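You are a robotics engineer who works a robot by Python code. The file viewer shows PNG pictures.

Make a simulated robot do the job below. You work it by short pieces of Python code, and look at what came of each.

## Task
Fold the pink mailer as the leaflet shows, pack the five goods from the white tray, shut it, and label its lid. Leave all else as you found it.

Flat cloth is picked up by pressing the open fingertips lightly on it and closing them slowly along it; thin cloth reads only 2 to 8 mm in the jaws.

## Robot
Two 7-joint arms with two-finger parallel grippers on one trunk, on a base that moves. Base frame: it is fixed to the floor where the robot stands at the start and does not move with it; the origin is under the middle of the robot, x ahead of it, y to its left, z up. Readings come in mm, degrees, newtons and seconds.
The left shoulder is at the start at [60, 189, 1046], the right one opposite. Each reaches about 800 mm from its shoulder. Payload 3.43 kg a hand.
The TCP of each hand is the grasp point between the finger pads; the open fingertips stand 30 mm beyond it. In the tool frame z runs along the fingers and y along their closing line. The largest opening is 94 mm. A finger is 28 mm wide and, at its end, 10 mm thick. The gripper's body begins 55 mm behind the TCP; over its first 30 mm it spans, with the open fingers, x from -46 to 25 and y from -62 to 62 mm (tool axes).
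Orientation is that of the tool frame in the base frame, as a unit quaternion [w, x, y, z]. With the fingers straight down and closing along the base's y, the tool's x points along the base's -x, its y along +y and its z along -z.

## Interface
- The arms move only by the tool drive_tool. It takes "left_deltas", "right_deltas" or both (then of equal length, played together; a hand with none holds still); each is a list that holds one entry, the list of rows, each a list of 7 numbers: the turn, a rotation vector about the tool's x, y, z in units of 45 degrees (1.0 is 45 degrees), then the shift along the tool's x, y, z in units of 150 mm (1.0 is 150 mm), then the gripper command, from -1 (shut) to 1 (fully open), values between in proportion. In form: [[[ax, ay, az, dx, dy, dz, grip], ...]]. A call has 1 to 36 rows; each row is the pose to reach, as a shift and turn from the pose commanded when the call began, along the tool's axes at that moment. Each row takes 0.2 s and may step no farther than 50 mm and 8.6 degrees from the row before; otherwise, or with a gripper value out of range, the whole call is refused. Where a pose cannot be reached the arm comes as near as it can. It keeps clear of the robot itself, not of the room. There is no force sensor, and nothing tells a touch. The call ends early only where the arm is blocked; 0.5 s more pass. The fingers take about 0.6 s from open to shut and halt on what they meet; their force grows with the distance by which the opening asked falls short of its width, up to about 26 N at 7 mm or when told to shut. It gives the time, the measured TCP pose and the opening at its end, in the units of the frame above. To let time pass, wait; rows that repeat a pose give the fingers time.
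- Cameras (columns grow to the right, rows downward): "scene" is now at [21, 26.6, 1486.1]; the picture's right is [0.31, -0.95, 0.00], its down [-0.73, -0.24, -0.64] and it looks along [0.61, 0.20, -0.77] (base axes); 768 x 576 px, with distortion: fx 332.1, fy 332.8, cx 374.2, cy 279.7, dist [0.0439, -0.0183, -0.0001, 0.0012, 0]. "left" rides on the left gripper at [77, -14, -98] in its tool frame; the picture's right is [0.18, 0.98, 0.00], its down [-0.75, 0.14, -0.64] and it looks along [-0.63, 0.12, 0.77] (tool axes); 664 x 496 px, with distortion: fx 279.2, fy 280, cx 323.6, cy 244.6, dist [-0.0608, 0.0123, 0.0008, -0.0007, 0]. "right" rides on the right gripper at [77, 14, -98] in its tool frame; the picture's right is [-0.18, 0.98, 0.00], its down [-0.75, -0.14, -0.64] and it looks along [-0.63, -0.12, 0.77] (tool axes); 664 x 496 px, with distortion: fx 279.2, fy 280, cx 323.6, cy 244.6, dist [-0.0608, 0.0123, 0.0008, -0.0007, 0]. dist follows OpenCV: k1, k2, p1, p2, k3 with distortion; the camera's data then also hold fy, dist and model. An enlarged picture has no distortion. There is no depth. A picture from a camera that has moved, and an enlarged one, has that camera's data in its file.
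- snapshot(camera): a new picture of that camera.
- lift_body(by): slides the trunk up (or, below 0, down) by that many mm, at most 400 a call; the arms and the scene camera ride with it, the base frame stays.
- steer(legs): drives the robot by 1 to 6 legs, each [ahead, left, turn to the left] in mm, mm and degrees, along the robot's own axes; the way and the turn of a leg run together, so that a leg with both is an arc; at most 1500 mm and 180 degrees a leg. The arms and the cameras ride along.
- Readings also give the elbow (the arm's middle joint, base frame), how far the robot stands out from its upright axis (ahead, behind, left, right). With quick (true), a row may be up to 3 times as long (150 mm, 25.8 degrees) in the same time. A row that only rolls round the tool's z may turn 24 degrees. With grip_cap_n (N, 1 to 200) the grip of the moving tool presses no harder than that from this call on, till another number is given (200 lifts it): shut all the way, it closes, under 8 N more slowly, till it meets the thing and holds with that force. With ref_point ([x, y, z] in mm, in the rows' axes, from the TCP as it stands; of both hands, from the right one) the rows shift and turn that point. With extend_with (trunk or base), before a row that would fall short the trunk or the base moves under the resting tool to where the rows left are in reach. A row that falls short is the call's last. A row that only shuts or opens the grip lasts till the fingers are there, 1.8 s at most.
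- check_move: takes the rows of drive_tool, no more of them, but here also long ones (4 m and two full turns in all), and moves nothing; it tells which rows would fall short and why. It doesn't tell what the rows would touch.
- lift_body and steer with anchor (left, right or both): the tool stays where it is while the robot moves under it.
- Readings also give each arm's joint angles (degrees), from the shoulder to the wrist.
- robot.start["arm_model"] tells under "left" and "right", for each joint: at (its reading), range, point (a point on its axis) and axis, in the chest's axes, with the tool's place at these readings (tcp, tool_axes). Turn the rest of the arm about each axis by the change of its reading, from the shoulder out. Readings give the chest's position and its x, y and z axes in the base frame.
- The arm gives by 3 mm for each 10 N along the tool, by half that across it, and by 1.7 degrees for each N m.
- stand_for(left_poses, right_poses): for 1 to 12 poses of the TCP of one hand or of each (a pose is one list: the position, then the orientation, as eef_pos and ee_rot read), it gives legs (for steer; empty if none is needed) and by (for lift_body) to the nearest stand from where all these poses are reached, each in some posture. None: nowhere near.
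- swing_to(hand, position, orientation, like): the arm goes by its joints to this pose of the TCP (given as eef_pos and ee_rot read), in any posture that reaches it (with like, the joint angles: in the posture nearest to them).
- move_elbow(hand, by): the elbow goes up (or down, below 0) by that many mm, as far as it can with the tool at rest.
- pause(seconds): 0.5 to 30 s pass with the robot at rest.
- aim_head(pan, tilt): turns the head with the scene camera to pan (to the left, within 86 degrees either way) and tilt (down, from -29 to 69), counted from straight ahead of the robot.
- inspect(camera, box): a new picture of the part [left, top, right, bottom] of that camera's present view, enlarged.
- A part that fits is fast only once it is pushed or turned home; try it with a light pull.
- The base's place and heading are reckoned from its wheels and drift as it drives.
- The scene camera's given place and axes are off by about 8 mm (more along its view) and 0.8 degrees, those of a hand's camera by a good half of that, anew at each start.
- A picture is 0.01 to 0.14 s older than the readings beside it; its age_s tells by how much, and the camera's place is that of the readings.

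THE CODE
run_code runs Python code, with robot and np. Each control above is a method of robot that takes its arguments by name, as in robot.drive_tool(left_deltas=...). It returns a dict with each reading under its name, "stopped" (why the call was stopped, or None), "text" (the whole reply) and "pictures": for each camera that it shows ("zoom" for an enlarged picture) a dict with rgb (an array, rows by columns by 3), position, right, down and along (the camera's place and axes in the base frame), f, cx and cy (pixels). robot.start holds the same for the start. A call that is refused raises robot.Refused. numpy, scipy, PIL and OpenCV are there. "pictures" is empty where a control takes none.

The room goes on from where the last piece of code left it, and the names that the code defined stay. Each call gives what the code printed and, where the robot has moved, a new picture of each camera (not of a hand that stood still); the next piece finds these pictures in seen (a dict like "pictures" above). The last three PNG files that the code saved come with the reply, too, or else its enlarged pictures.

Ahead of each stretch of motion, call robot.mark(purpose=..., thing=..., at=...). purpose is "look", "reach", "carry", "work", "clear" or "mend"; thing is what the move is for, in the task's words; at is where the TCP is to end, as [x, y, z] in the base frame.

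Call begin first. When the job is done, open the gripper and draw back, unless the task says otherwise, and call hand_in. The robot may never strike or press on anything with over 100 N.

Request:
begin()

```text
The code runs in /workdir/runs/start0.
time_s: 0.0
left_eef_pos: [338.5, 291.0, 1025.8]
left_ee_rot: [-0.001, 0.0, 1.0, 0.0]
left_gripper_width: 94.2
left_joint angles: [20.1, 1.5, 4.4, 119.1, 0.0, 55.0, -20.1]
left_elbow: [111.3, 207.5, 1360.3]
right_eef_pos: [346.1, -53.5, 947.3]
right_ee_rot: [0.0, 0.0, 1.0, 0.0]
right_gripper_width: 94.0
right_joint angles: [-25.3, 5.9, 18.0, 115.3, 0.0, 40.8, 25.3]
right_elbow: [158.5, -141.9, 1333.5]
trunk travel left (down, up): [-618.0, 372.0]
robot x, y, heading: [4.1, -1.7, 0.1]
stands out: [399.0, 230.0, 354.0, 276.0]
chest position: [0.4, -0.1, 1044.4]
chest axes: [[1.0, 0.0, -0.0008], [0.0, 1.0, -0.0006], [0.0008, 0.0006, 1.0]]
head pan, tilt: [17.9, 50.0]
at 0 s; pictures: scene, right, left
```

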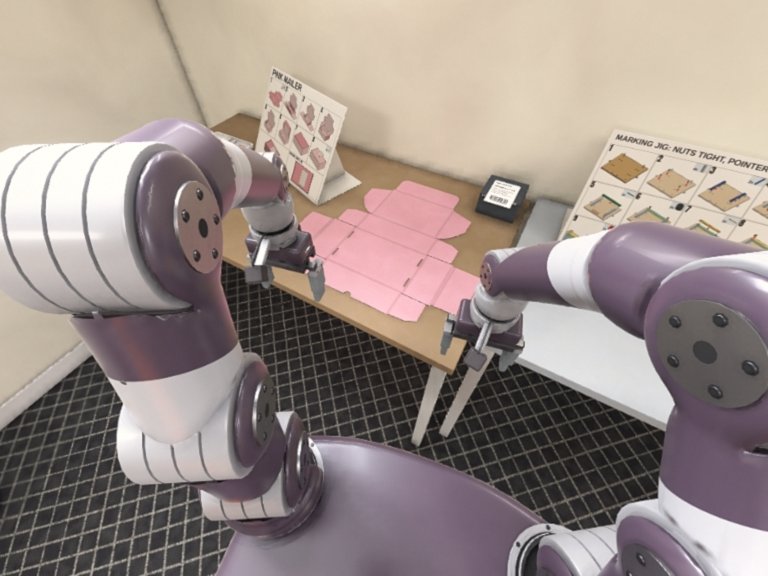

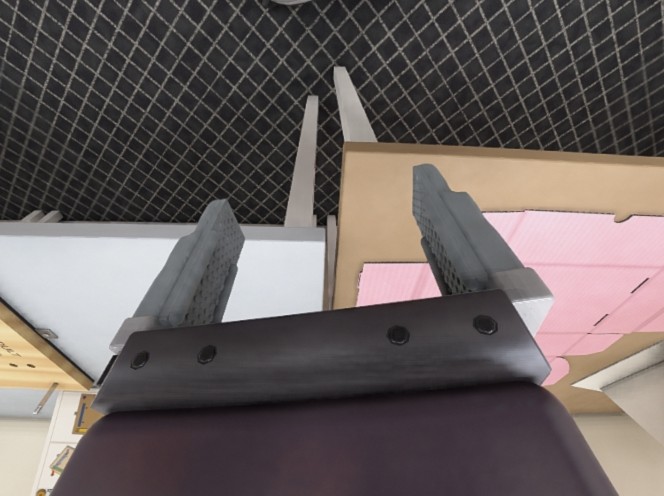

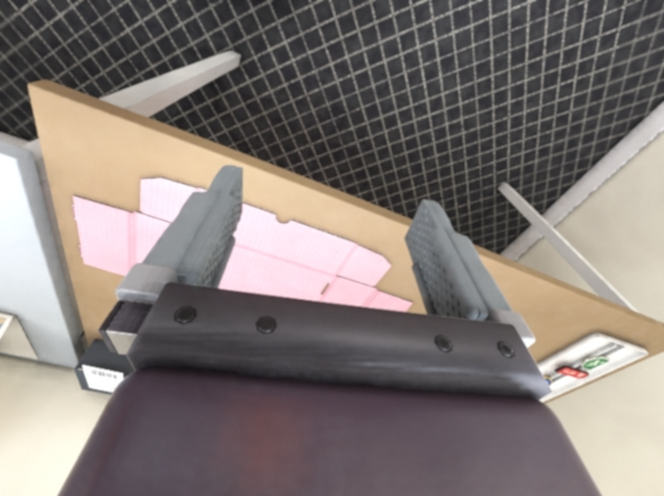

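```python
import numpy as np, cv2
from PIL import Image
print(robot.start.keys())
for k,v in robot.start.items():
    if k not in('pictures','text'): print(k,v)
r=robot.inspect(camera='scene',box=[245,55,365,215])
print({k:v for k,v in r['pictures']['zoom'].items() if k!='rgb'})
print(r['pictures']['zoom']['rgb'].shape)
r=robot.inspect(camera='scene',box=[280,160,540,340])
```

```text
dict_keys(['stopped', 'text', 'time_s', 'left_eef_pos', 'left_ee_rot', 'left_gripper_width', 'left_joint angles', 'left_elbow', 'right_eef_pos', 'right_ee_rot', 'right_gripper_width', 'right_joint angles', 'right_elbow', 'trunk travel left (down, up)', 'robot x, y, heading', 'stands out', 'chest position', 'chest axes', 'head pan, tilt', 'pictures', 'arm_model'])
stopped None
time_s 0.0
left_eef_pos [338.5, 291.0, 1025.8]
left_ee_rot [-0.001, 0.0, 1.0, 0.0]
left_gripper_width 94.2
left_joint angles [20.1, 1.5, 4.4, 119.1, 0.0, 55.0, -20.1]
left_elbow [111.3, 207.5, 1360.3]
right_eef_pos [346.1, -53.5, 947.3]
right_ee_rot [0.0, 0.0, 1.0, 0.0]
right_gripper_width 94.0
right_joint angles [-25.3, 5.9, 18.0, 115.3, 0.0, 40.8, 25.3]
right_elbow [158.5, -141.9, 1333.5]
trunk travel left (down, up) [-618.0, 372.0]
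robot x, y, heading [4.1, -1.7, 0.1]
stands out [399.0, 230.0, 354.0, 276.0]
chest position [0.4, -0.1, 1044.4]
chest axes [[1.0, 0.0, -0.0008], [0.0, 1.0, -0.0006], [0.0008, 0.0006, 1.0]]
head pan, tilt [17.9, 50.0]
arm_model {'left': {'at': [20.15, 1.49, 4.38, 119.12, -0.01, 55.01, -20.15], 'range': [[-129.0, 129.0], [-18.0, 155.0], [-26.0, 95.0], [2.0, 147.0], [-164.0, 164.0], [-115.0, 55.0], [-172.0, 172.0]], 'point': [[59.2, 188.3, -99.4], [59.1, 188.2, 0.6], [62.9, 189.6, 159.3], [110.4, 207.0, 313.7], [195.6, 238.2, 292.6], [337.2, 290.2, 187.3], [337.2, 290.3, 117.3]], 'axis': [[-0.0008, -0.0006, 1.0], [-0.3444, 0.9388, 0.0002], [-0.3444, 0.9388, 0.0002], [-0.3444, 0.9388, 0.0002], [-0.7696, -0.2825, 0.5726], [-0.3444, 0.9388, 0.0004], [-0.0009, -0.0007, 1.0]], 'slides': [False, False, False, False, False, False, False], 'tcp': [337.3, 290.3, -17.7], 'tool_axes': [[-1.0, 0.0001, -0.0009], [0.0, 1.0, 0.0007], [0.0009, 0.0007, -1.0]]}, 'right': {'at': [-25.33, 5.86, 18.05, 115.27, -0.01, 40.83, 25.34], 'range': [[-129.0, 129.0], [-18.0, 155.0], [-26.0, 95.0], [2.0, 147.0], [-164.0, 164.0], [-115.0, 55.0], [-172.0, 172.0]], 'point': [[59.2, -189.4, -99.7], [59.1, -189.4, 0.3], [73.6, -182.6, 158.3], [160.3, -141.6, 289.5], [235.2, -106.1, 246.7], [344.0, -54.6, 107.7], [344.1, -54.5, 37.7]], 'axis': [[0.0008, 0.0006, -1.0], [-0.4279, 0.9038, 0.0002], [-0.4279, 0.9038, 0.0002], [-0.4279, 0.9038, 0.0002], [0.5916, 0.2802, -0.756], [-0.428, 0.9038, 0.0001], [0.0009, 0.0005, -1.0]], 'slides': [False, False, False, False, False, False, False], 'tcp': [344.2, -54.5, -97.3], 'tool_axes': [[-1.0, 0.0, -0.0009], [0.0, 1.0, 0.0005], [0.0009, 0.0005, -1.0]]}}
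{'position': array([  21. ,   26.6, 1486.1]), 'right': array([ 3.074e-01, -9.516e-01,  3.000e-04]), 'down': array([-0.7295, -0.2359, -0.642 ]), 'along': array([ 0.611 ,  0.1972, -0.7667]), 'f': 1222.1, 'cx': 637.2, 'cy': 812.0, 'age_s': 0.025}
(576, 768, 3)
at 0 s; pictures: 002_zoom.png, 003_zoom.png
```

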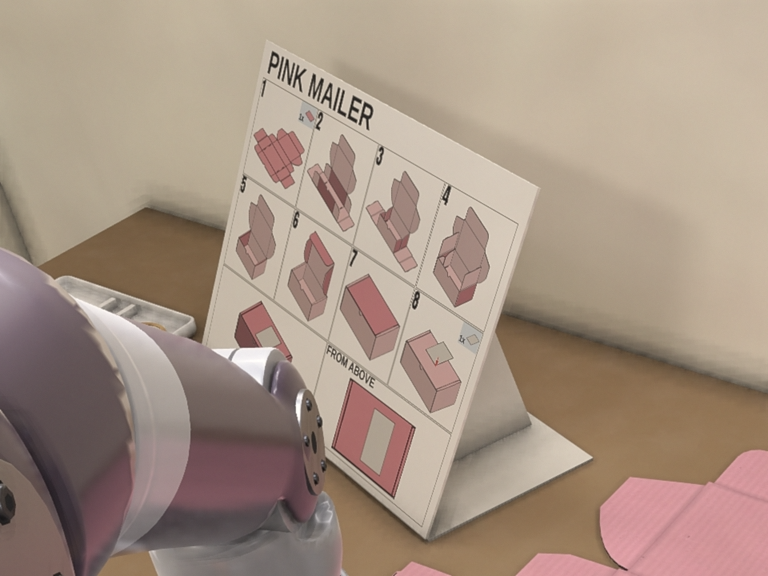

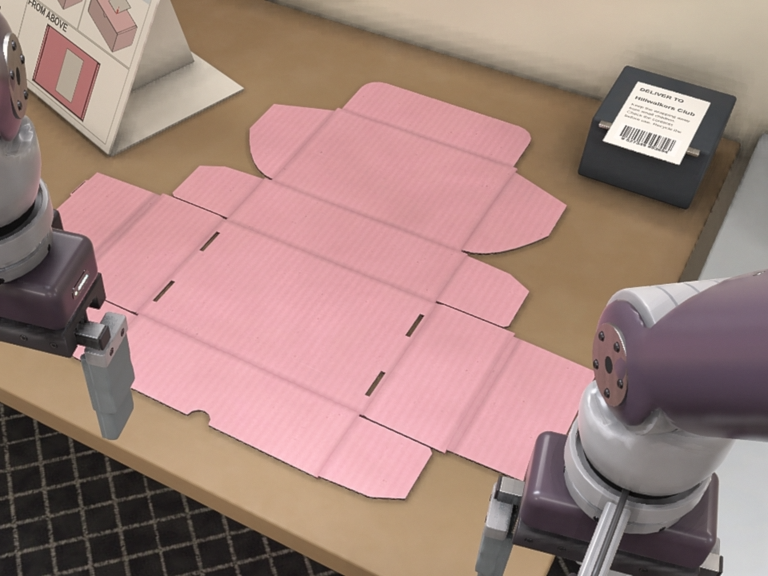

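```python
r1=robot.inspect(camera='scene',box=[258,75,318,125])
r2=robot.inspect(camera='scene',box=[295,95,350,145])
r3=robot.inspect(camera='scene',box=[255,112,340,205])
```

```text
at 0 s; pictures: 004_zoom.png, 005_zoom.png, 006_zoom.png
```

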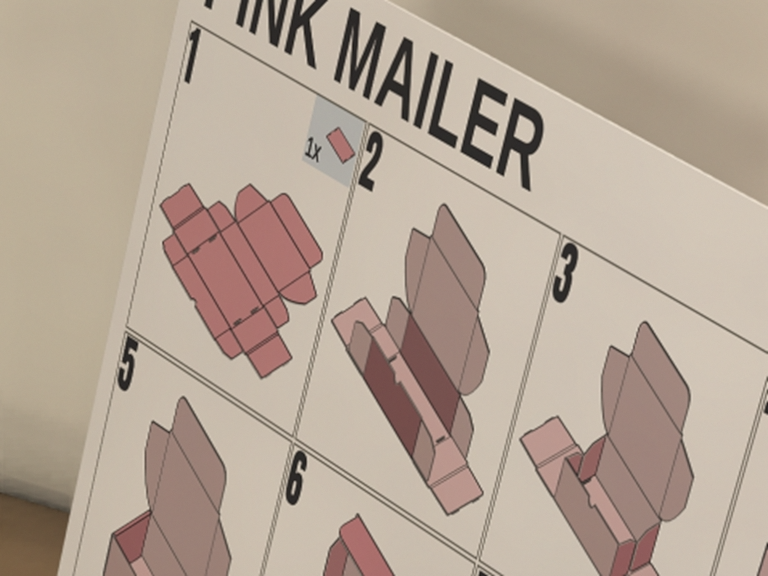

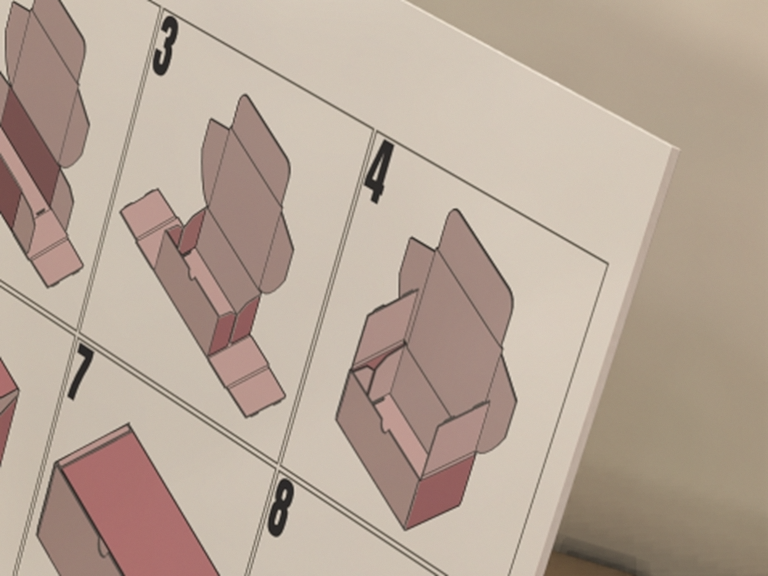

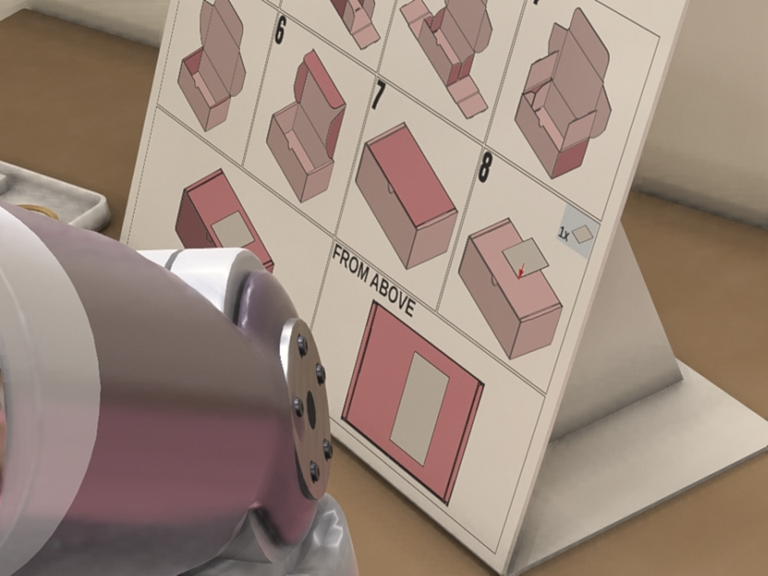

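```python
def zoom(cam,box,name=None):
    r=robot.inspect(camera=cam,box=box); return r['pictures']['zoom']
z1=zoom('scene',[262,112,322,160])
z2=zoom('scene',[460,165,545,230])
z3=zoom('left',[520,320,660,420])
```

```text
at 0 s; pictures: 007_zoom.png, 008_zoom.png, 009_zoom.png
```

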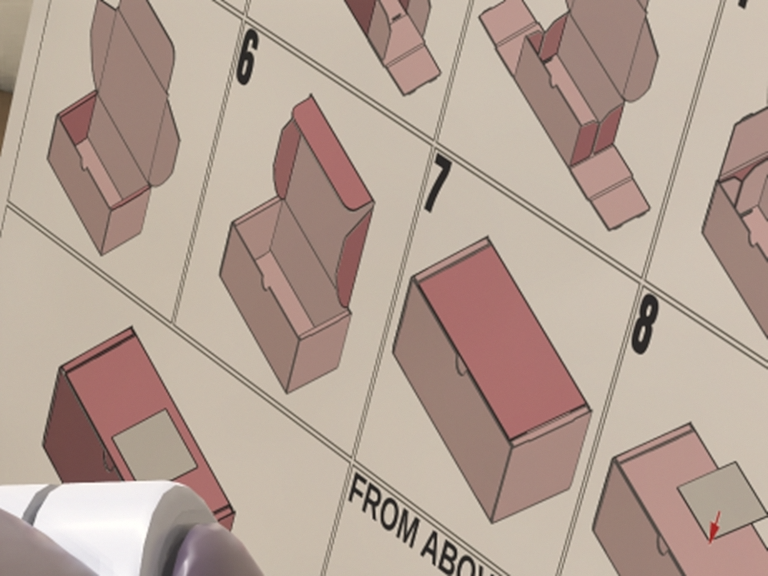

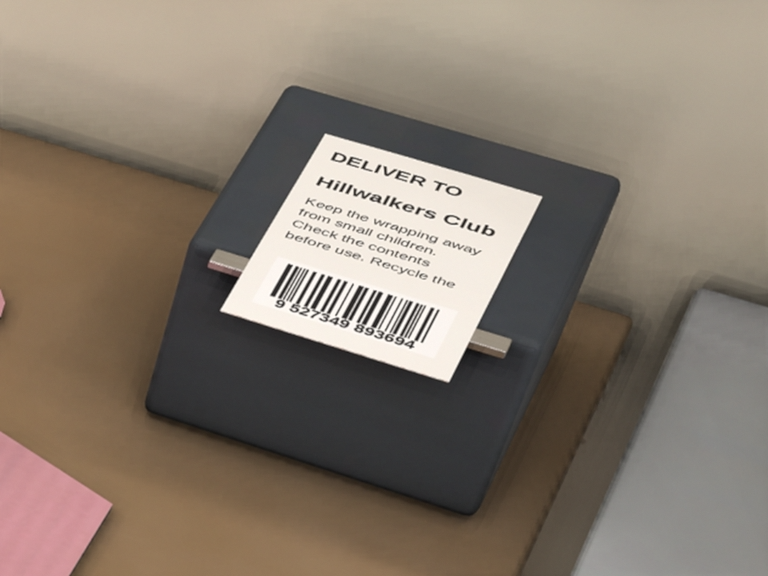

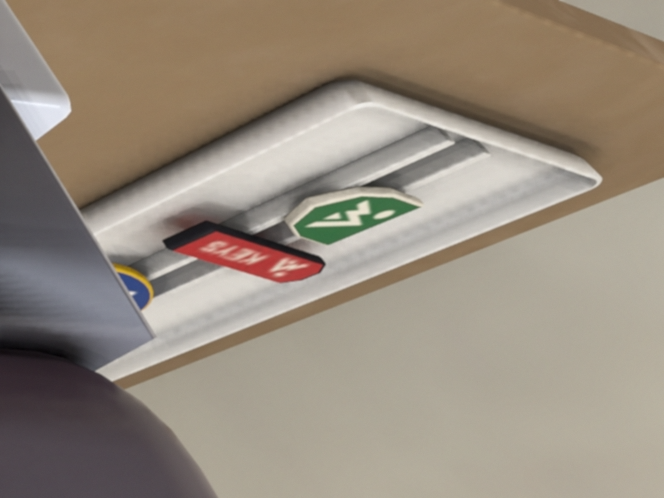

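```python
from scipy.spatial.transform import Rotation as Rot
def ray(p,u,v):
    fx=p.get('f',p.get('fx')); fy=p.get('fy',fx)
    if 'dist' in p and p['dist'] is not None:
        K=np.array([[fx,0,p['cx']],[0,fy,p['cy']],[0,0,1.]])
        n=cv2.undistortPointsIter(np.array([[[u,v]]],float),K,np.array(p['dist'],float),None,None,(3,50,1e-9))[0,0]
    else:
        n=np.array([(u-p['cx'])/fx,(v-p['cy'])/fy])
    d=n[0]*np.array(p['right'])+n[1]*np.array(p['down'])+np.array(p['along'])
    return np.array(p['position'],float),d/np.linalg.norm(d)
def proj(p,X):
    X=np.atleast_2d(np.array(X,float))-np.array(p['position'])
    c=np.stack([X@np.array(p['right']),X@np.array(p['down']),X@np.array(p['along'])],1)
    fx=p.get('f'); fy=p.get('fy',fx)
    K=np.array([[fx,0,p['cx']],[0,fy,p['cy']],[0,0,1.]])
    d=np.array(p['dist'],float) if 'dist' in p and p['dist'] is not None else np.zeros(5)
    return cv2.projectPoints(c,np.zeros(3),np.zeros(3),K,d)[0][:,0]
def onz(p,u,v,z):
    o,d=ray(p,u,v); return o+d*(z-o[2])/d[2]
def tri(obs):
    A=np.zeros((3,3));b=np.zeros(3);R=[]
    for p,u,v in obs:
        o,d=ray(p,u,v);M=np.eye(3)-np.outer(d,d);A+=M;b+=M@o;R.append((o,M))
    X=np.linalg.solve(A,b)
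    return X,[round(float(np.linalg.norm(M@(X-o))),1) for o,M in R]
np.set_printoptions(precision=1,suppress=True,linewidth=160)
P0=robot.start['pictures']
for k in P0: print(k,{a:b for a,b in P0[k].items() if a!='rgb'})
zs=zoom('scene',[340,240,480,345])
zr=zoom('right',[330,130,660,378])
zl=zoom('left',[10,70,430,380])
```

```text
scene {'position': array([  21. ,   26.6, 1486.1]), 'right': array([ 0.3, -1. ,  0. ]), 'down': array([-0.7, -0.2, -0.6]), 'along': array([ 0.6,  0.2, -0.8]), 'f': 332.1, 'cx': 374.2, 'cy': 279.7, 'fy': 332.8, 'dist': array([ 0., -0., -0.,  0.,  0.]), 'model': 'radial', 'age_s': 0.025}
right {'position': array([ 270.9,  -39.3, 1043.7]), 'right': array([ 0.2,  1. , -0. ]), 'down': array([ 0.8, -0.1,  0.6]), 'along': array([ 0.6, -0.1, -0.8]), 'f': 279.2, 'cx': 323.6, 'cy': 244.6, 'fy': 280.0, 'dist': array([-0.1,  0. ,  0. , -0. ,  0. ]), 'model': 'radial', 'age_s': 0.049}
left {'position': array([ 261.4,  276.8, 1124.9]), 'right': array([-0.2,  1. , -0. ]), 'down': array([0.8, 0.1, 0.6]), 'along': array([ 0.6,  0.1, -0.8]), 'f': 279.2, 'cx': 323.6, 'cy': 244.6, 'fy': 280.0, 'dist': array([-0.1,  0. ,  0. , -0. ,  0. ]), 'model': 'radial', 'age_s': 0.052}
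at 0 s; pictures: 010_zoom.png, 011_zoom.png, 012_zoom.png
```

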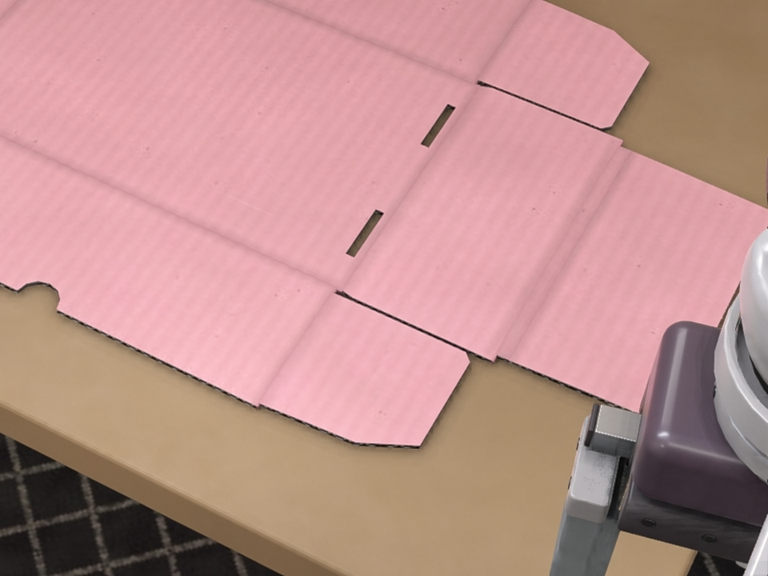

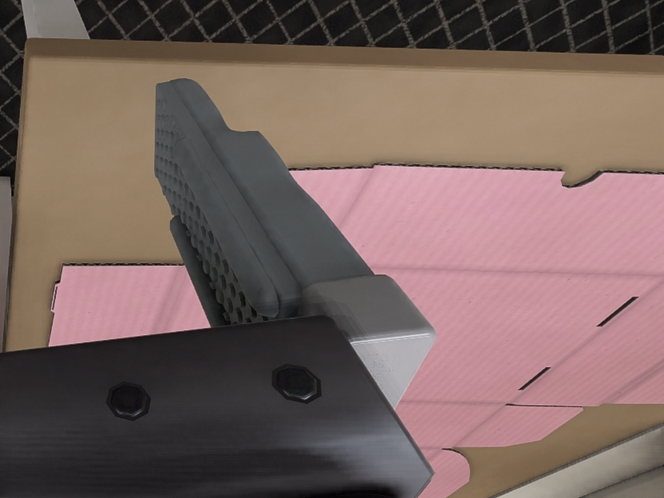

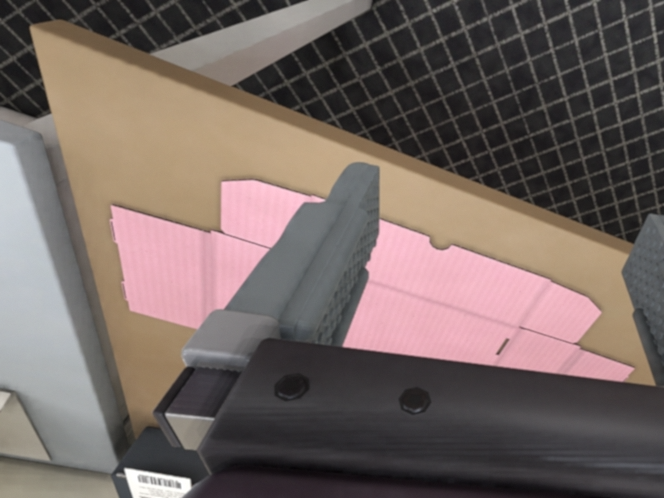

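```python
print(tri([(zs,58,312),(zr,563,170),(zl,429,237)]))
print(tri([(zs,258,406),(zr,374,164)]))
print(tri([(zs,420,446),(zl,222,181)]))
print(tri([(zr,63,264),(zl,113,205)]))
print(tri([(zs,495,361),(zl,212,230)]))
print(tri([(zs,18,291),(zr,603,171),(zl,452,245)]))
za=zoom('scene',[285,190,395,272])
zb=zoom('scene',[350,170,480,268])
zc=zoom('scene',[400,230,540,380])
```

```text
(array([491.5, 248.1, 797.2]), [5.6, 2.9, 2.9])
(array([464.1, 138.8, 804.9]), [4.1, 4.1])
(array([474.7,  65.5, 790. ]), [4.8, 4.8])
(array([511.6, -33.8, 793.7]), [1.4, 1.4])
(array([532.5,  42.6, 787.9]), [4.8, 4.8])
(array([496.5, 270.4, 797.6]), [6.0, 3.2, 3.0])
at 0 s; pictures: 013_zoom.png, 014_zoom.png, 015_zoom.png
```

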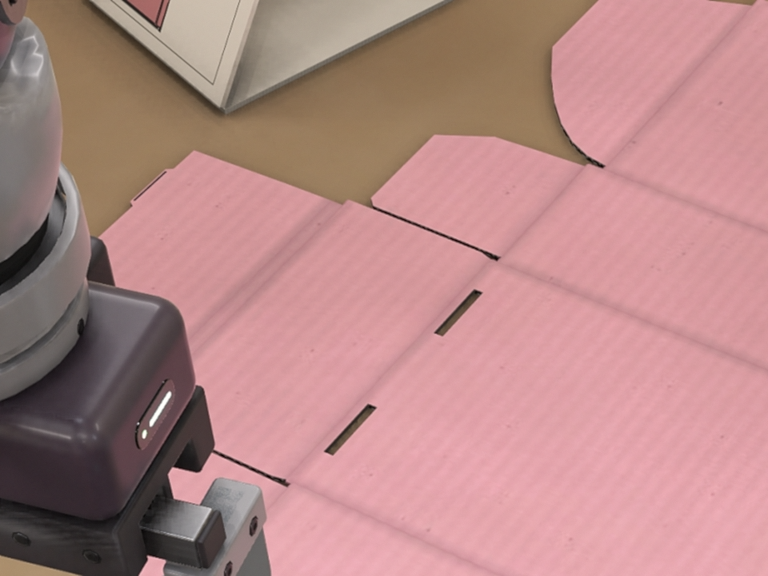

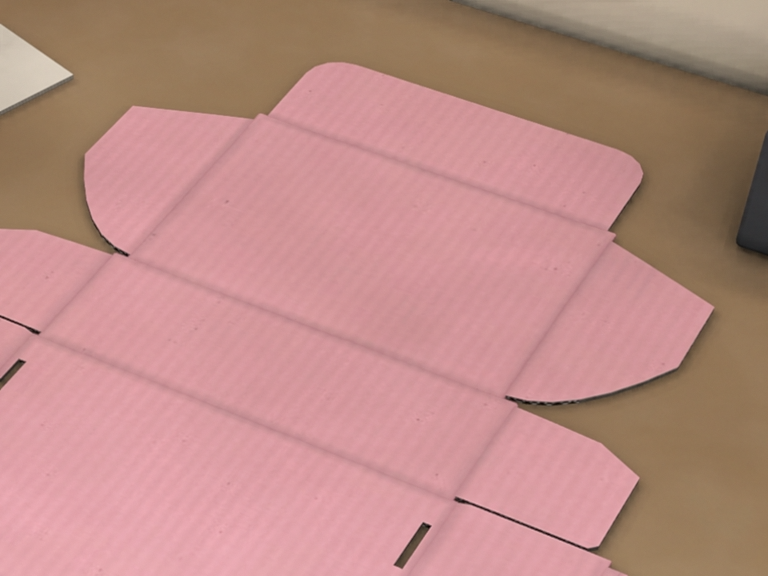

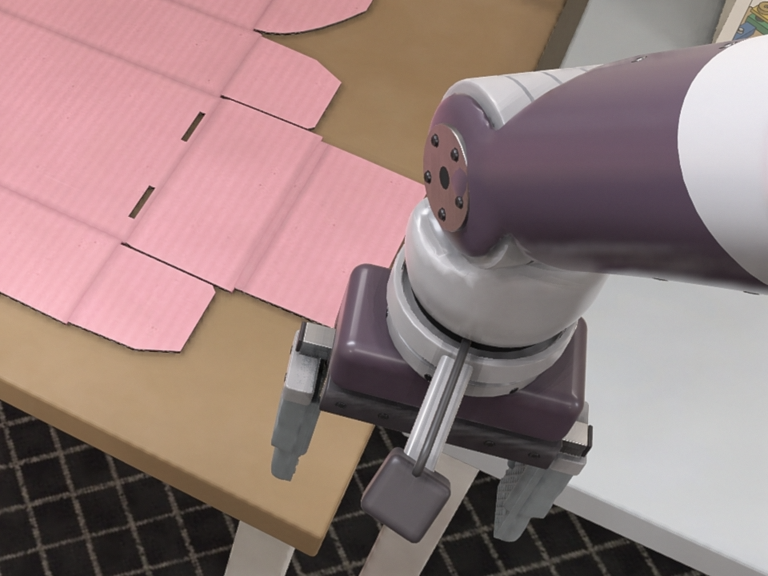

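```python
def rectify(ps,z,x0,x1,y0,y1,s=1.5,grid=True):
    # image: up = +x, right = -y
    H=int((x1-x0)*s);W=int((y1-y0)*s)
    xs=x1-(np.arange(H)+.5)/s; ys=y1-(np.arange(W)+.5)/s
    X,Y=np.meshgrid(xs,ys,indexing='ij')
    out=np.zeros((H,W,3),np.uint8)
    for p in ps:
        uv=proj(p,np.stack([X.ravel(),Y.ravel(),np.full(X.size,z)],1)).reshape(H,W,2).astype(np.float32)
        im=cv2.remap(p['rgb'],uv[...,0],uv[...,1],cv2.INTER_LINEAR)
        h,w=p['rgb'].shape[:2]
        m=(uv[...,0]>1)&(uv[...,0]<w-2)&(uv[...,1]>1)&(uv[...,1]<h-2)
        out[m]=im[m]
    if grid:
        for x in range(int(np.ceil(x0/50))*50,int(x1),50):
            v=int((x1-x)*s); cv2.line(out,(0,v),(12,v),(0,0,255),1); cv2.putText(out,str(x),(14,v+4),0,0.4,(0,0,255),1)
        for y in range(int(np.ceil(y0/50))*50,int(y1),50):
            u=int((y1-y)*s); cv2.line(out,(u,0),(u,12),(0,0,255),1); cv2.putText(out,str(y),(u-12,24),0,0.4,(0,0,255),1)
    return out
Image.fromarray(rectify([P0['scene'],zc,za,zb,zs],795,400,1050,-150,650,1.3)).save('top.png')
Z=795
pts={'base_FR':(zs,340,292),'base_BR':(zs,480,83),'base_FL':(za,288,484),'base_BL':(za,498,259),
'frontwall_R':(zs,258,406),'notchR':(zs,58,312),'notchL':(zs,18,291),
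'earFR1':(zs,355,444),'earFR2':(zs,420,446),'earFR3':(zs,470,362),'earFR4':(zs,465,351),
'sideR_F':(zs,495,361),'sideR_B':(zs,622,141),'slotRF1':(zs,350,255),'slotRF2':(zs,380,211),'slotRB1':(zs,425,146),'slotRB2':(zs,452,106),
'backR':(zb,517,403),'lidR0':(zb,507,398),'backL':(zb,115,254),'lidL0':(zb,128,255),'lidL1':(zb,259,114),'lidR1':(zb,615,234),
'tuckL':(zb,345,62),'tuckR':(zb,625,153),'tuckL0':(zb,270,114),'tuckR0':(zb,609,231),'dustR1':(zb,714,307),'dustR2':(zb,678,369),'dustL1':(zb,133,106),'dustL2':(zb,85,156),
'sideL_B':(za,347,200),'innerL_B':(za,194,151),'tabL1':(za,167,169),'tabL2':(za,131,204),'earBL1':(za,435,135),'earBL2':(za,372,201),'earBL0':(za,495,137)}
W={k:onz(*v,Z) for k,v in pts.items()}
o=(W['base_FR']+W['base_BR']+W['base_FL']+W['base_BL'])/4
ey=(W['base_FL']+W['base_BL']-W['base_FR']-W['base_BR']);ey/=np.linalg.norm(ey);ex=np.cross(ey,[0,0,1])
print(o,np.degrees(np.arctan2(ex[1],ex[0])))
for k,v in W.items(): print(k,v,np.array([(v-o)@ex,(v-o)@ey]))
```

```text
[654.4 222.4 795. ] -12.40451787069323
base_FR [550.  121.4 795. ] [ -80.2 -121.1]
base_BR [706.7  86.9 795. ] [  80.2 -121. ]
base_FL [602.1 358.  795. ] [-80.2 121.2]
base_BL [758.7 323.3 795. ] [ 80.2 121. ]
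frontwall_R [475.4 140.  795. ] [-157.1 -118.9]
notchR [497.5 245.1 795. ] [-158.1  -11.5]
notchL [503.4 267.7 795. ] [-157.2   11.8]
earFR1 [469.2  93.  795. ] [-153.1 -166.2]
earFR2 [477.1  65.1 795. ] [-139.4 -191.7]
earFR3 [529.   53.7 795. ] [ -86.2 -191.7]
earFR4 [534.4  57.2 795. ] [ -81.7 -187.1]
sideR_F [533.1  42.8 795. ] [ -79.9 -201.5]
sideR_B [688.6   9.2 795. ] [  79.2 -200.8]
slotRF1 [573.4 122.6 795. ] [ -57.6 -114.9]
slotRF2 [605.  115.5 795. ] [ -25.3 -115. ]
slotRB1 [654.2 104.2 795. ] [  25.2 -115.4]
slotRB2 [685.9  97.3 795. ] [  57.7 -115.4]
backR [783.7  72.5 795. ] [ 158.5 -118.6]
lidR0 [785.8  78.1 795. ] [ 159.3 -112.7]
backL [833.5 305.9 795. ] [157. 120.]
lidL0 [834.9 298.8 795. ] [159.9 113.4]
lidL1 [982.9 265.8 795. ] [311.6 112.9]
lidR1 [935.6  46.8 795. ] [ 312.3 -111.1]
tuckL [1050.6  230.4  795. ] [385.2  92.9]
tuckR [1011.6   53.3  795. ] [385.2 -88.4]
tuckL0 [984.9 259.6 795. ] [314.9 107.3]
tuckR0 [937.2  50.5 795. ] [ 313.1 -107.2]
dustR1 [890.1 -13.6 795. ] [ 280.9 -179.8]
dustR2 [834.8  -2.2 795. ] [ 224.5 -180.6]
dustL1 [967.6 339.3 795. ] [280.8 181.5]
dustL2 [912.4 350.5 795. ] [224.5 180.6]
sideL_B [775.7 403.  795. ] [ 79.6 202.5]
innerL_B [786.4 484.6 795. ] [ 72.6 284.4]
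tabL1 [770.5 491.  795. ] [ 55.7 287.3]
tabL2 [742.6 496.  795. ] [ 27.4 286.2]
earBL1 [832.3 381.5 795. ] [139.6 193.6]
earBL2 [778.5 391.8 795. ] [ 84.8 192.2]
earBL0 [839.6 354.1 795. ] [152.6 168.4]
at 0 s; pictures: top.png
```

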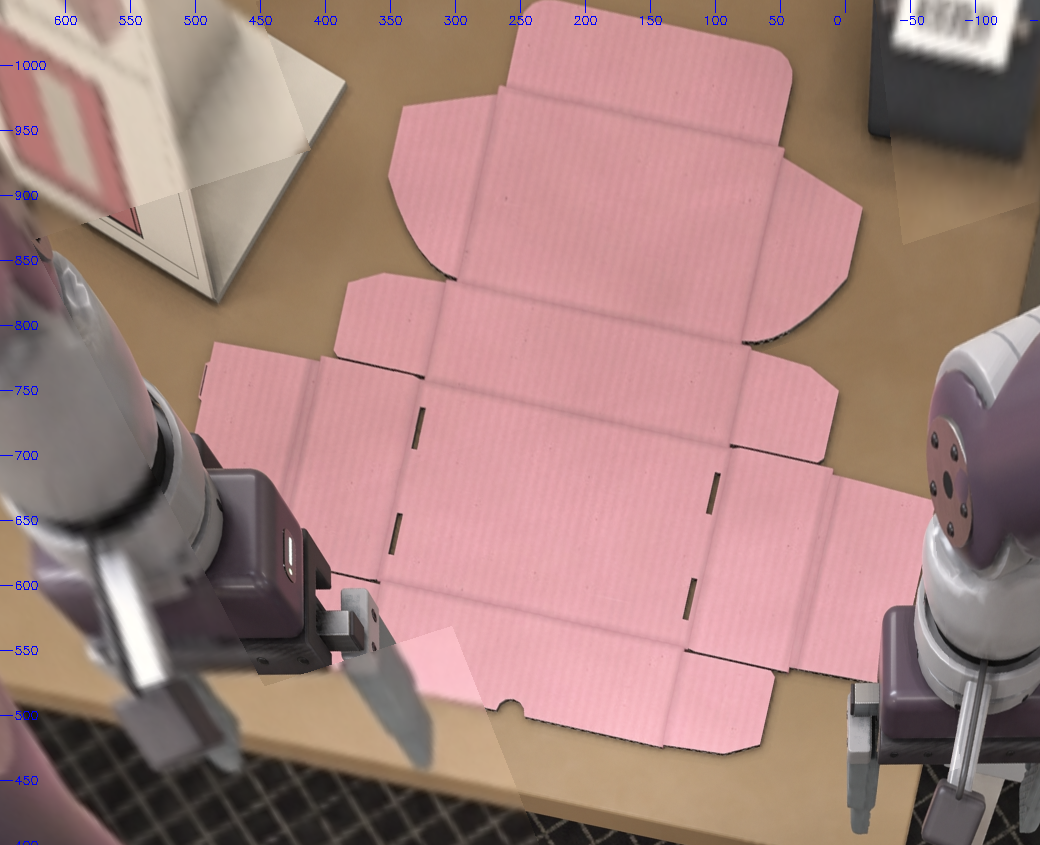

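```python
def tob(v): v=np.array(v)-o; return np.array([v@ex,v@ey,v[2]])
print('chest front',onz(P0['scene'],330,437,945),onz(P0['scene'],400,450,945))
print('base bit',onz(P0['right'],290,4,0),onz(P0['right'],290,4,100),onz(P0['right'],290,4,250))
print('table corner FR',tob(onz(P0['scene'],455,367,793)),tob(onz(zr,27,55,793)))
print('table back',tob(onz(P0['scene'],535,204,793)),tob(onz(P0['scene'],240,113,793)))
print('tray',[tob(onz(z3,*p,805)) for p in [(350,85),(598,178),(110,380)]])
print('leg',onz(P0['scene'],417,446,0),tob(onz(P0['scene'],417,446,0)),tob(onz(P0['left'],503,187,0)))
print('robot in box frame',tob([0,0,0]))
a=zoom('right',[400,150,490,217]);b=zoom('right',[180,185,270,252]);c=zoom('right',[560,195,660,270])
```

```text
chest front [136.9 134.3 945. ] [152.4  29.  945. ]
base bit [ 216.5 -128.1    0. ] [ 221.7 -119.6  100. ] [ 229.5 -106.8  250. ]
table corner FR [-202.7 -316.8   -2. ] [-221.9 -315.7   -2. ]
table back [ 475.3 -329.4   -2. ] [471.5 997.7  -2. ]
tray [array([-150.3,  721.1,   10. ]), array([-142.4,  940.4,   10. ]), array([168.9, 944.5,  10. ])]
leg [417.6 -29.    0. ] [-177.3 -296.4 -795. ] [-167.9  959.4 -795. ]
robot in box frame [-591.3 -357.8 -795. ]
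at 0 s; pictures: 016_zoom.png, 017_zoom.png, 018_zoom.png
```

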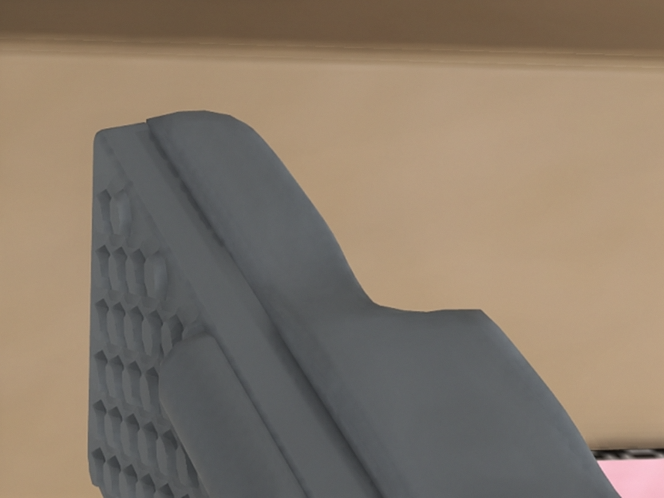

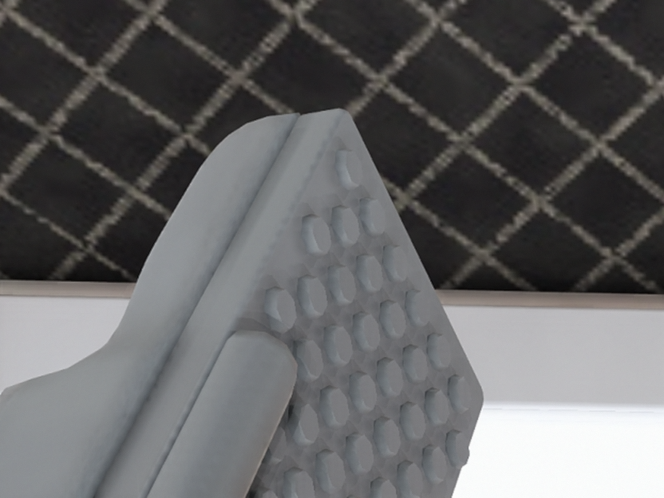

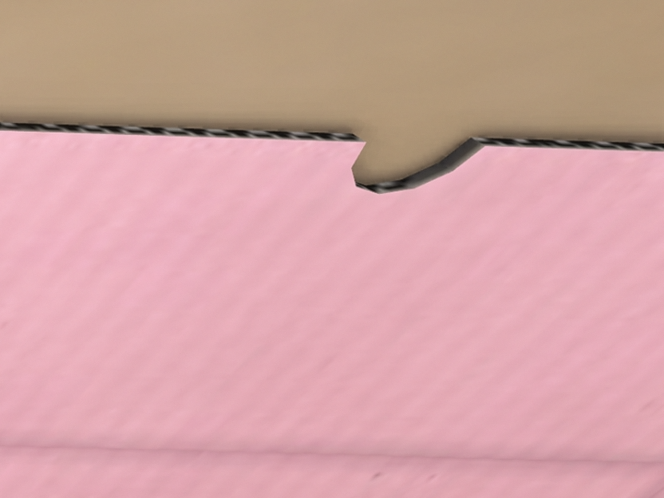

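```python
S=robot.start
def q2R(q): return Rot.from_quat([q[1],q[2],q[3],q[0]]).as_matrix()
def R2q(R):
    q=Rot.from_matrix(R).as_quat(); return [float(q[3]),float(q[0]),float(q[1]),float(q[2])]
Rr=q2R(S['right_ee_rot']);pr=np.array(S['right_eef_pos'])
def ontool(p,u,v,axis,val,R=Rr,t=pr):
    oo,d=ray(p,u,v);oo=R.T@(oo-t);d=R.T@d
    return oo+d*(val-oo[axis])/d[axis]
for uv in [(345,110),(483,392),(470,460),(250,330)]: print('b pad',uv,ontool(b,*uv,1,-47))
for uv in [(95,135),(88,480),(190,335)]: print('a pad',uv,ontool(a,*uv,1,47))
for uv in [(95,135),(147,120),(205,111),(250,125),(375,303),(482,310)]: print('a side',uv,ontool(a,*uv,0,14),ontool(a,*uv,2,30))
for uv in [(345,110),(297,114),(250,122),(205,160),(105,347),(5,390)]: print('b side',uv,ontool(b,*uv,0,14),ontool(b,*uv,2,30))
d1=zoom('scene',[295,245,345,305]);d2=zoom('scene',[430,310,470,360]);d3=zoom('scene',[485,325,535,378])
```

```text
b pad (345, 110) [ 13.7 -47.   25. ]
b pad (483, 392) [-12.3 -47.   25.7]
b pad (470, 460) [-13.6 -47.   19. ]
b pad (250, 330) [ 12.3 -47.    1.4]
a pad (95, 135) [10.  47.  33.1]
a pad (88, 480) [-19.2  47.   32.9]
a pad (190, 335) [ 7.6 47.   9.5]
a side (95, 135) [14.  45.  25.1] [11.5 46.2 30. ]
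a side (147, 120) [14.  48.5 26. ] [12.  49.6 30. ]
a side (205, 111) [14.  52.2 25.8] [11.9 53.5 30. ]
a side (250, 125) [14.  54.1 22.8] [10.3 56.5 30. ]
a side (375, 303) [14.  53.9 -0.2] [-5.2 66.3 30. ]
a side (482, 310) [14.  58.6 -2.6] [-7.3 74.  30. ]
b side (345, 110) [ 14.  -46.7  24.4] [ 11.2 -49.5  30. ]
b side (297, 114) [ 14.  -50.5  25.1] [ 11.5 -53.1  30. ]
b side (250, 122) [ 14.  -54.   25.1] [ 11.5 -56.7  30. ]
b side (205, 160) [ 14.  -55.8  20.6] [  9.1 -61.4  30. ]
b side (105, 347) [ 14.  -54.8  -0.6] [ -5.6 -76.9  30. ]
b side (5, 390) [ 14.  -60.1  -3.5] [ -8.1 -86.9  30. ]
at 0 s; pictures: 019_zoom.png, 020_zoom.png, 021_zoom.png
```

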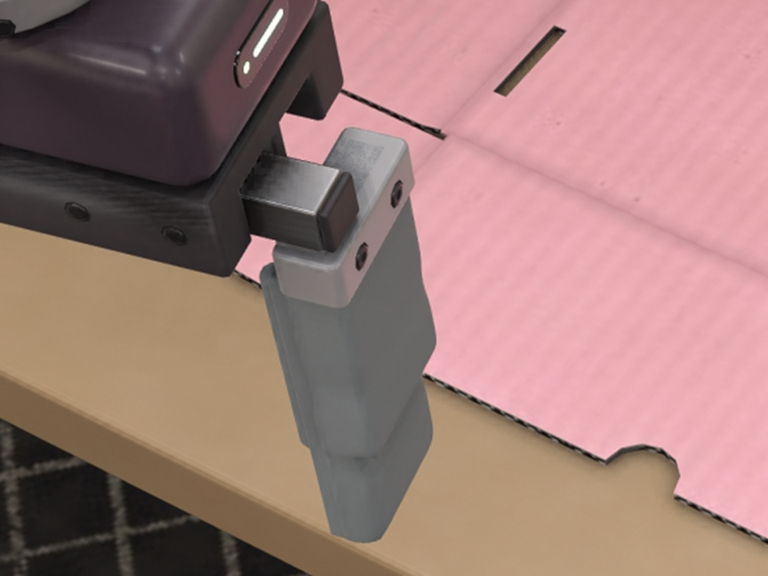

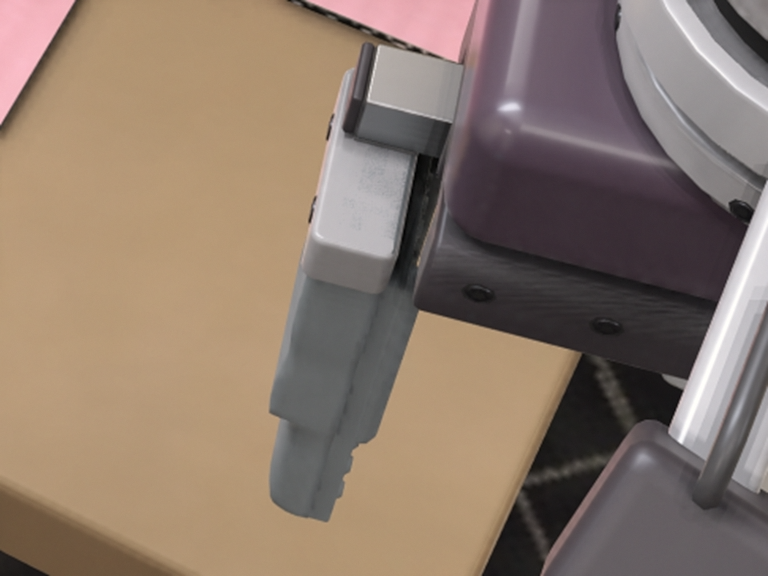

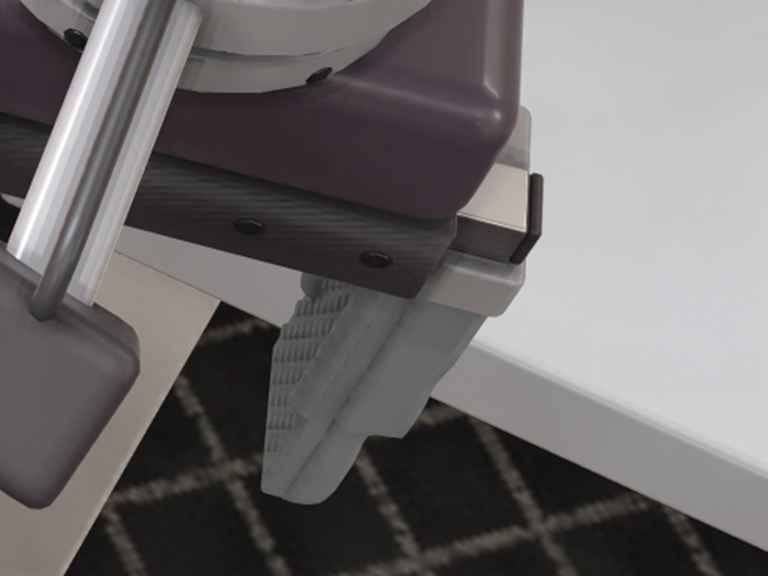

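```python
from scipy.optimize import least_squares
AM=S['arm_model']
def rotm(ax,a):
    ax=np.array(ax,float);ax/=np.linalg.norm(ax);K=np.array([[0,-ax[2],ax[1]],[ax[2],0,-ax[0]],[-ax[1],ax[0],0]])
    a=np.radians(a);return np.eye(3)+np.sin(a)*K+(1-np.cos(a))*K@K
def fk(h,q,pts=False):
    m=AM[h];R=np.eye(3);t=np.zeros(3);PP=[]
    for i in range(7):
        p=np.array(m['point'][i]);PP.append(R@p+t)
        Ri=rotm(m['axis'][i],q[i]-m['at'][i]);t=R@(p-Ri@p)+t;R=R@Ri
    P=R@np.array(m['tcp'])+t;Q=R@np.array(m['tool_axes']).T
    return (P,Q,np.array(PP)) if pts else (P,Q)
def ik(h,P,Q,q0=None):
    m=AM[h];rg=np.array(m['range']);q0=np.array(m['at'] if q0 is None else q0,float);q0=np.clip(q0,rg[:,0]+1.01,rg[:,1]-1.01)
    def f(q):
        p,R=fk(h,q);return np.r_[p-P,200*Rot.from_matrix(R.T@Q).as_rotvec(),0.01*(q-q0)]
    r=least_squares(f,q0,bounds=(rg[:,0]+1,rg[:,1]-1),max_nfev=60)
    return r.x,np.linalg.norm(r.fun[:6])
RD=np.diag([-1.,1,-1])
for cz in (1044,1120,1200):
    print('chest z',cz)
    for z in (825,900,1000):
        for y in (-189,0):
            s=''
            for x in range(200,700,25):
                q,e=ik('right',np.array([x,y,z-cz]),RD); s+='#' if e<1 else '.'
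            print(z,y,s)
```

```text
chest z 1044
825 -189 #################...
825 0 ###############.....
900 -189 .##############.....
900 0 #############.......
1000 -189 ..########..........
1000 0 ########............
chest z 1120
825 -189 #################...
825 0 ################....
900 -189 #################...
900 0 ###############.....
1000 -189 .#############......
1000 0 #############.......
chest z 1200
825 -189 #################...
825 0 ################....
900 -189 #################...
900 0 ################....
1000 -189 ################....
1000 0 ###############.....
at 0 s; pictures: none, as the robot has not moved
```

```python
robot.mark(purpose='reach',thing='pink mailer blank',at=[560,190,1077])
r=robot.lift_body(by=130)
r=robot.steer(legs=[[195,340,-12.5]])
print(r['text'])
r=robot.aim_head(pan=0,tilt=60)
print(r['text'])
```

```text
time_s: 4.7
left_eef_pos: [627.4, 528.8, 1156.9]
left_ee_rot: [0.0, 0.111, 0.994, -0.001]
left_gripper_width: 94.2
left_joint angles: [20.2, 2.0, 3.1, 119.8, 0.0, 55.1, -20.2]
left_elbow: [388.9, 496.4, 1485.9]
right_eef_pos: [557.6, 190.6, 1077.7]
right_ee_rot: [0.0, 0.112, 0.994, 0.0]
right_gripper_width: 94.0
right_joint angles: [-25.3, 6.1, 17.4, 115.6, 0.0, 40.9, 25.4]
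right_elbow: [360.2, 147.1, 1464.0]
trunk travel left (down, up): [-747.0, 243.0]
robot x, y, heading: [235.4, 320.1, -12.4]
stands out: [398.0, 250.0, 352.0, 277.0]
chest position: [232.2, 318.1, 1174.8]
chest axes: [[0.9754, -0.2206, 0.0004], [0.2206, 0.9754, 0.0009], [-0.0006, -0.0008, 1.0]]
head pan, tilt: [17.9, 50.0]
time_s: 5.9
left_eef_pos: [628.0, 529.4, 1156.5]
left_ee_rot: [-0.001, 0.111, 0.994, 0.0]
left_gripper_width: 94.2
left_joint angles: [20.2, 2.1, 3.1, 119.7, 0.0, 55.2, -20.2]
left_elbow: [388.9, 496.4, 1485.9]
right_eef_pos: [559.3, 191.2, 1077.4]
right_ee_rot: [-0.001, 0.111, 0.994, -0.001]
right_gripper_width: 94.0
right_joint angles: [-25.3, 6.1, 17.4, 115.6, 0.0, 40.9, 25.3]
right_elbow: [360.2, 147.1, 1464.0]
trunk travel left (down, up): [-747.0, 243.0]
robot x, y, heading: [235.3, 320.0, -12.4]
stands out: [399.0, 250.0, 354.0, 275.0]
chest position: [234.1, 320.0, 1174.3]
chest axes: [[0.9754, -0.2204, -0.0008], [0.2204, 0.9754, -0.0005], [0.0009, 0.0003, 1.0]]
head pan, tilt: [0.1, 60.0]
at 6 s; pictures: scene, right, left
```

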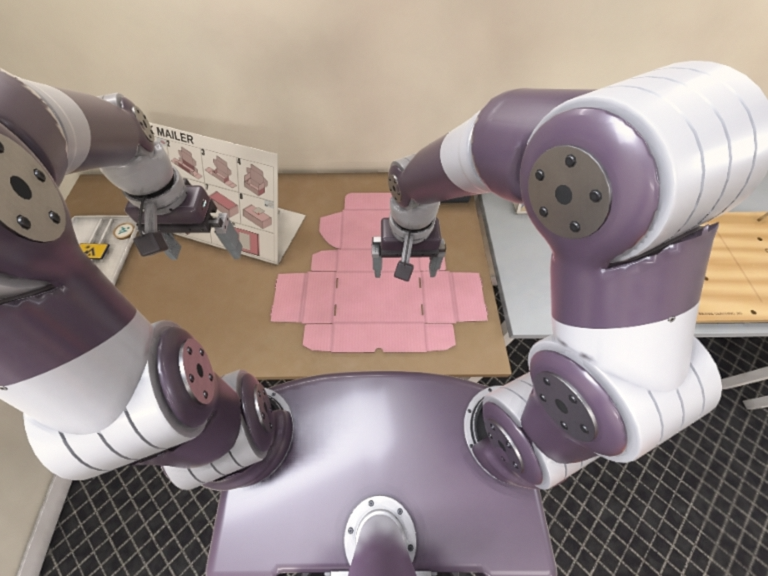

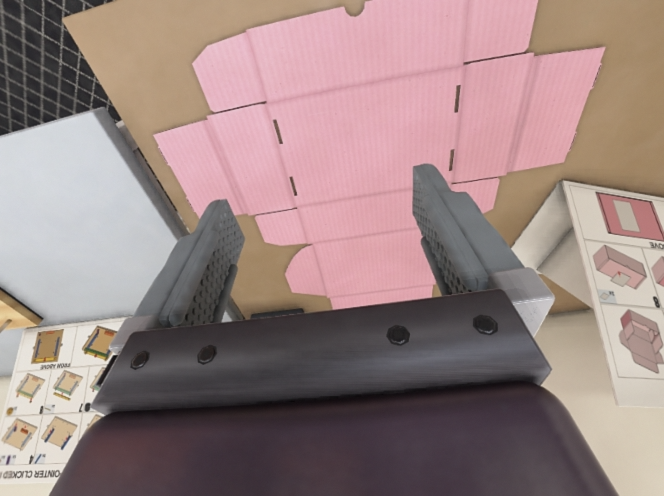

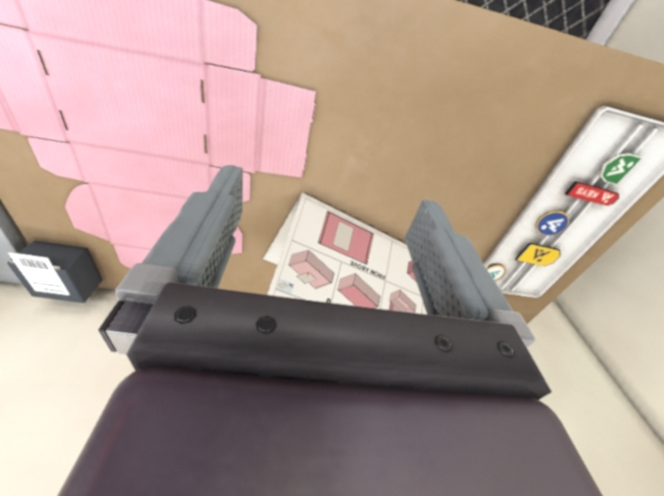

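```python
ST=r
P1=dict(seen)
s1=zoom('scene',[262,225,398,360]);s2=zoom('scene',[360,235,500,360]);s3=zoom('scene',[150,120,310,270])
```

```text
at 6 s; pictures: 026_zoom.png, 027_zoom.png, 028_zoom.png
```

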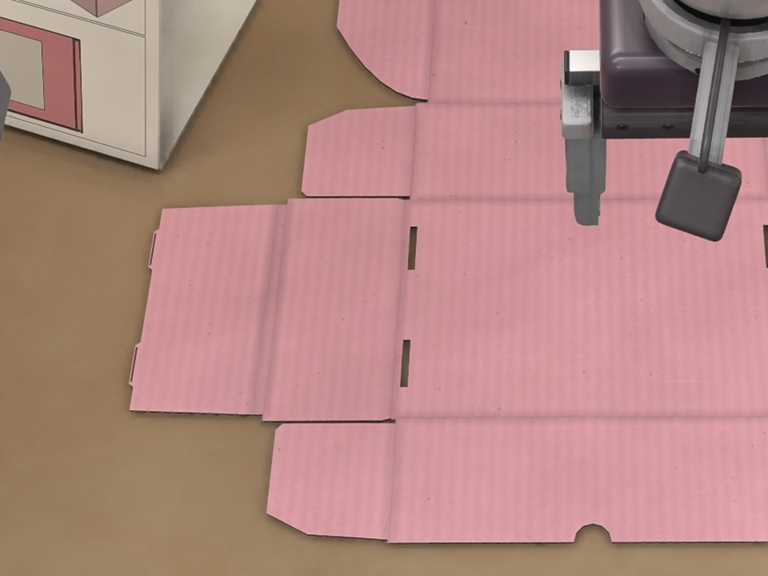

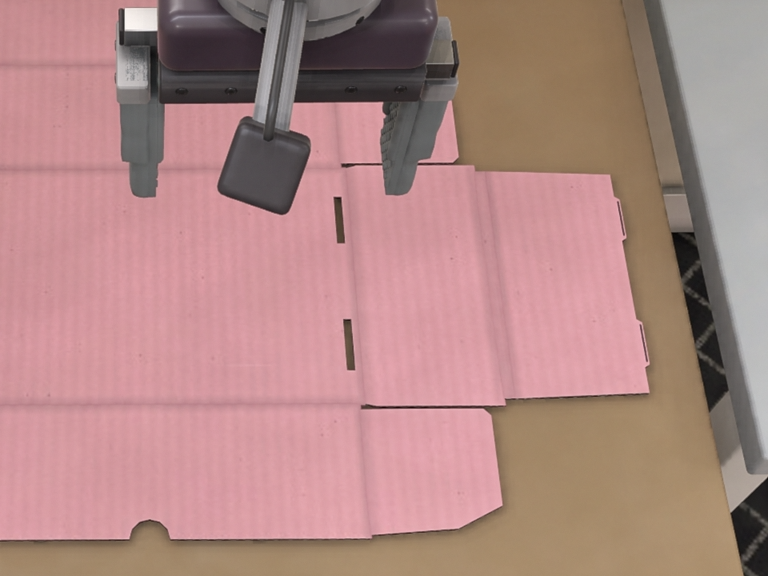

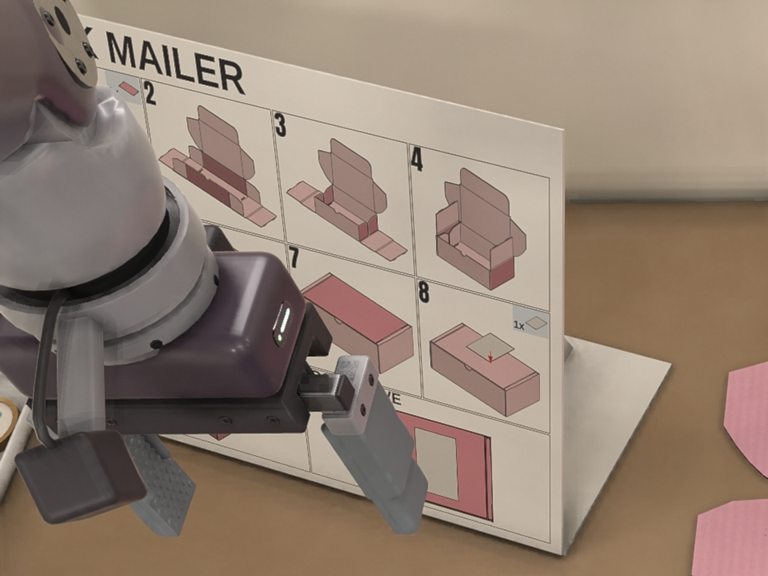

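```python
r1=zoom('right',[140,0,400,260]);r2=zoom('right',[380,0,620,220]);l1=zoom('left',[10,0,330,240])
```

```text
at 6 s; pictures: 029_zoom.png, 030_zoom.png, 031_zoom.png
```

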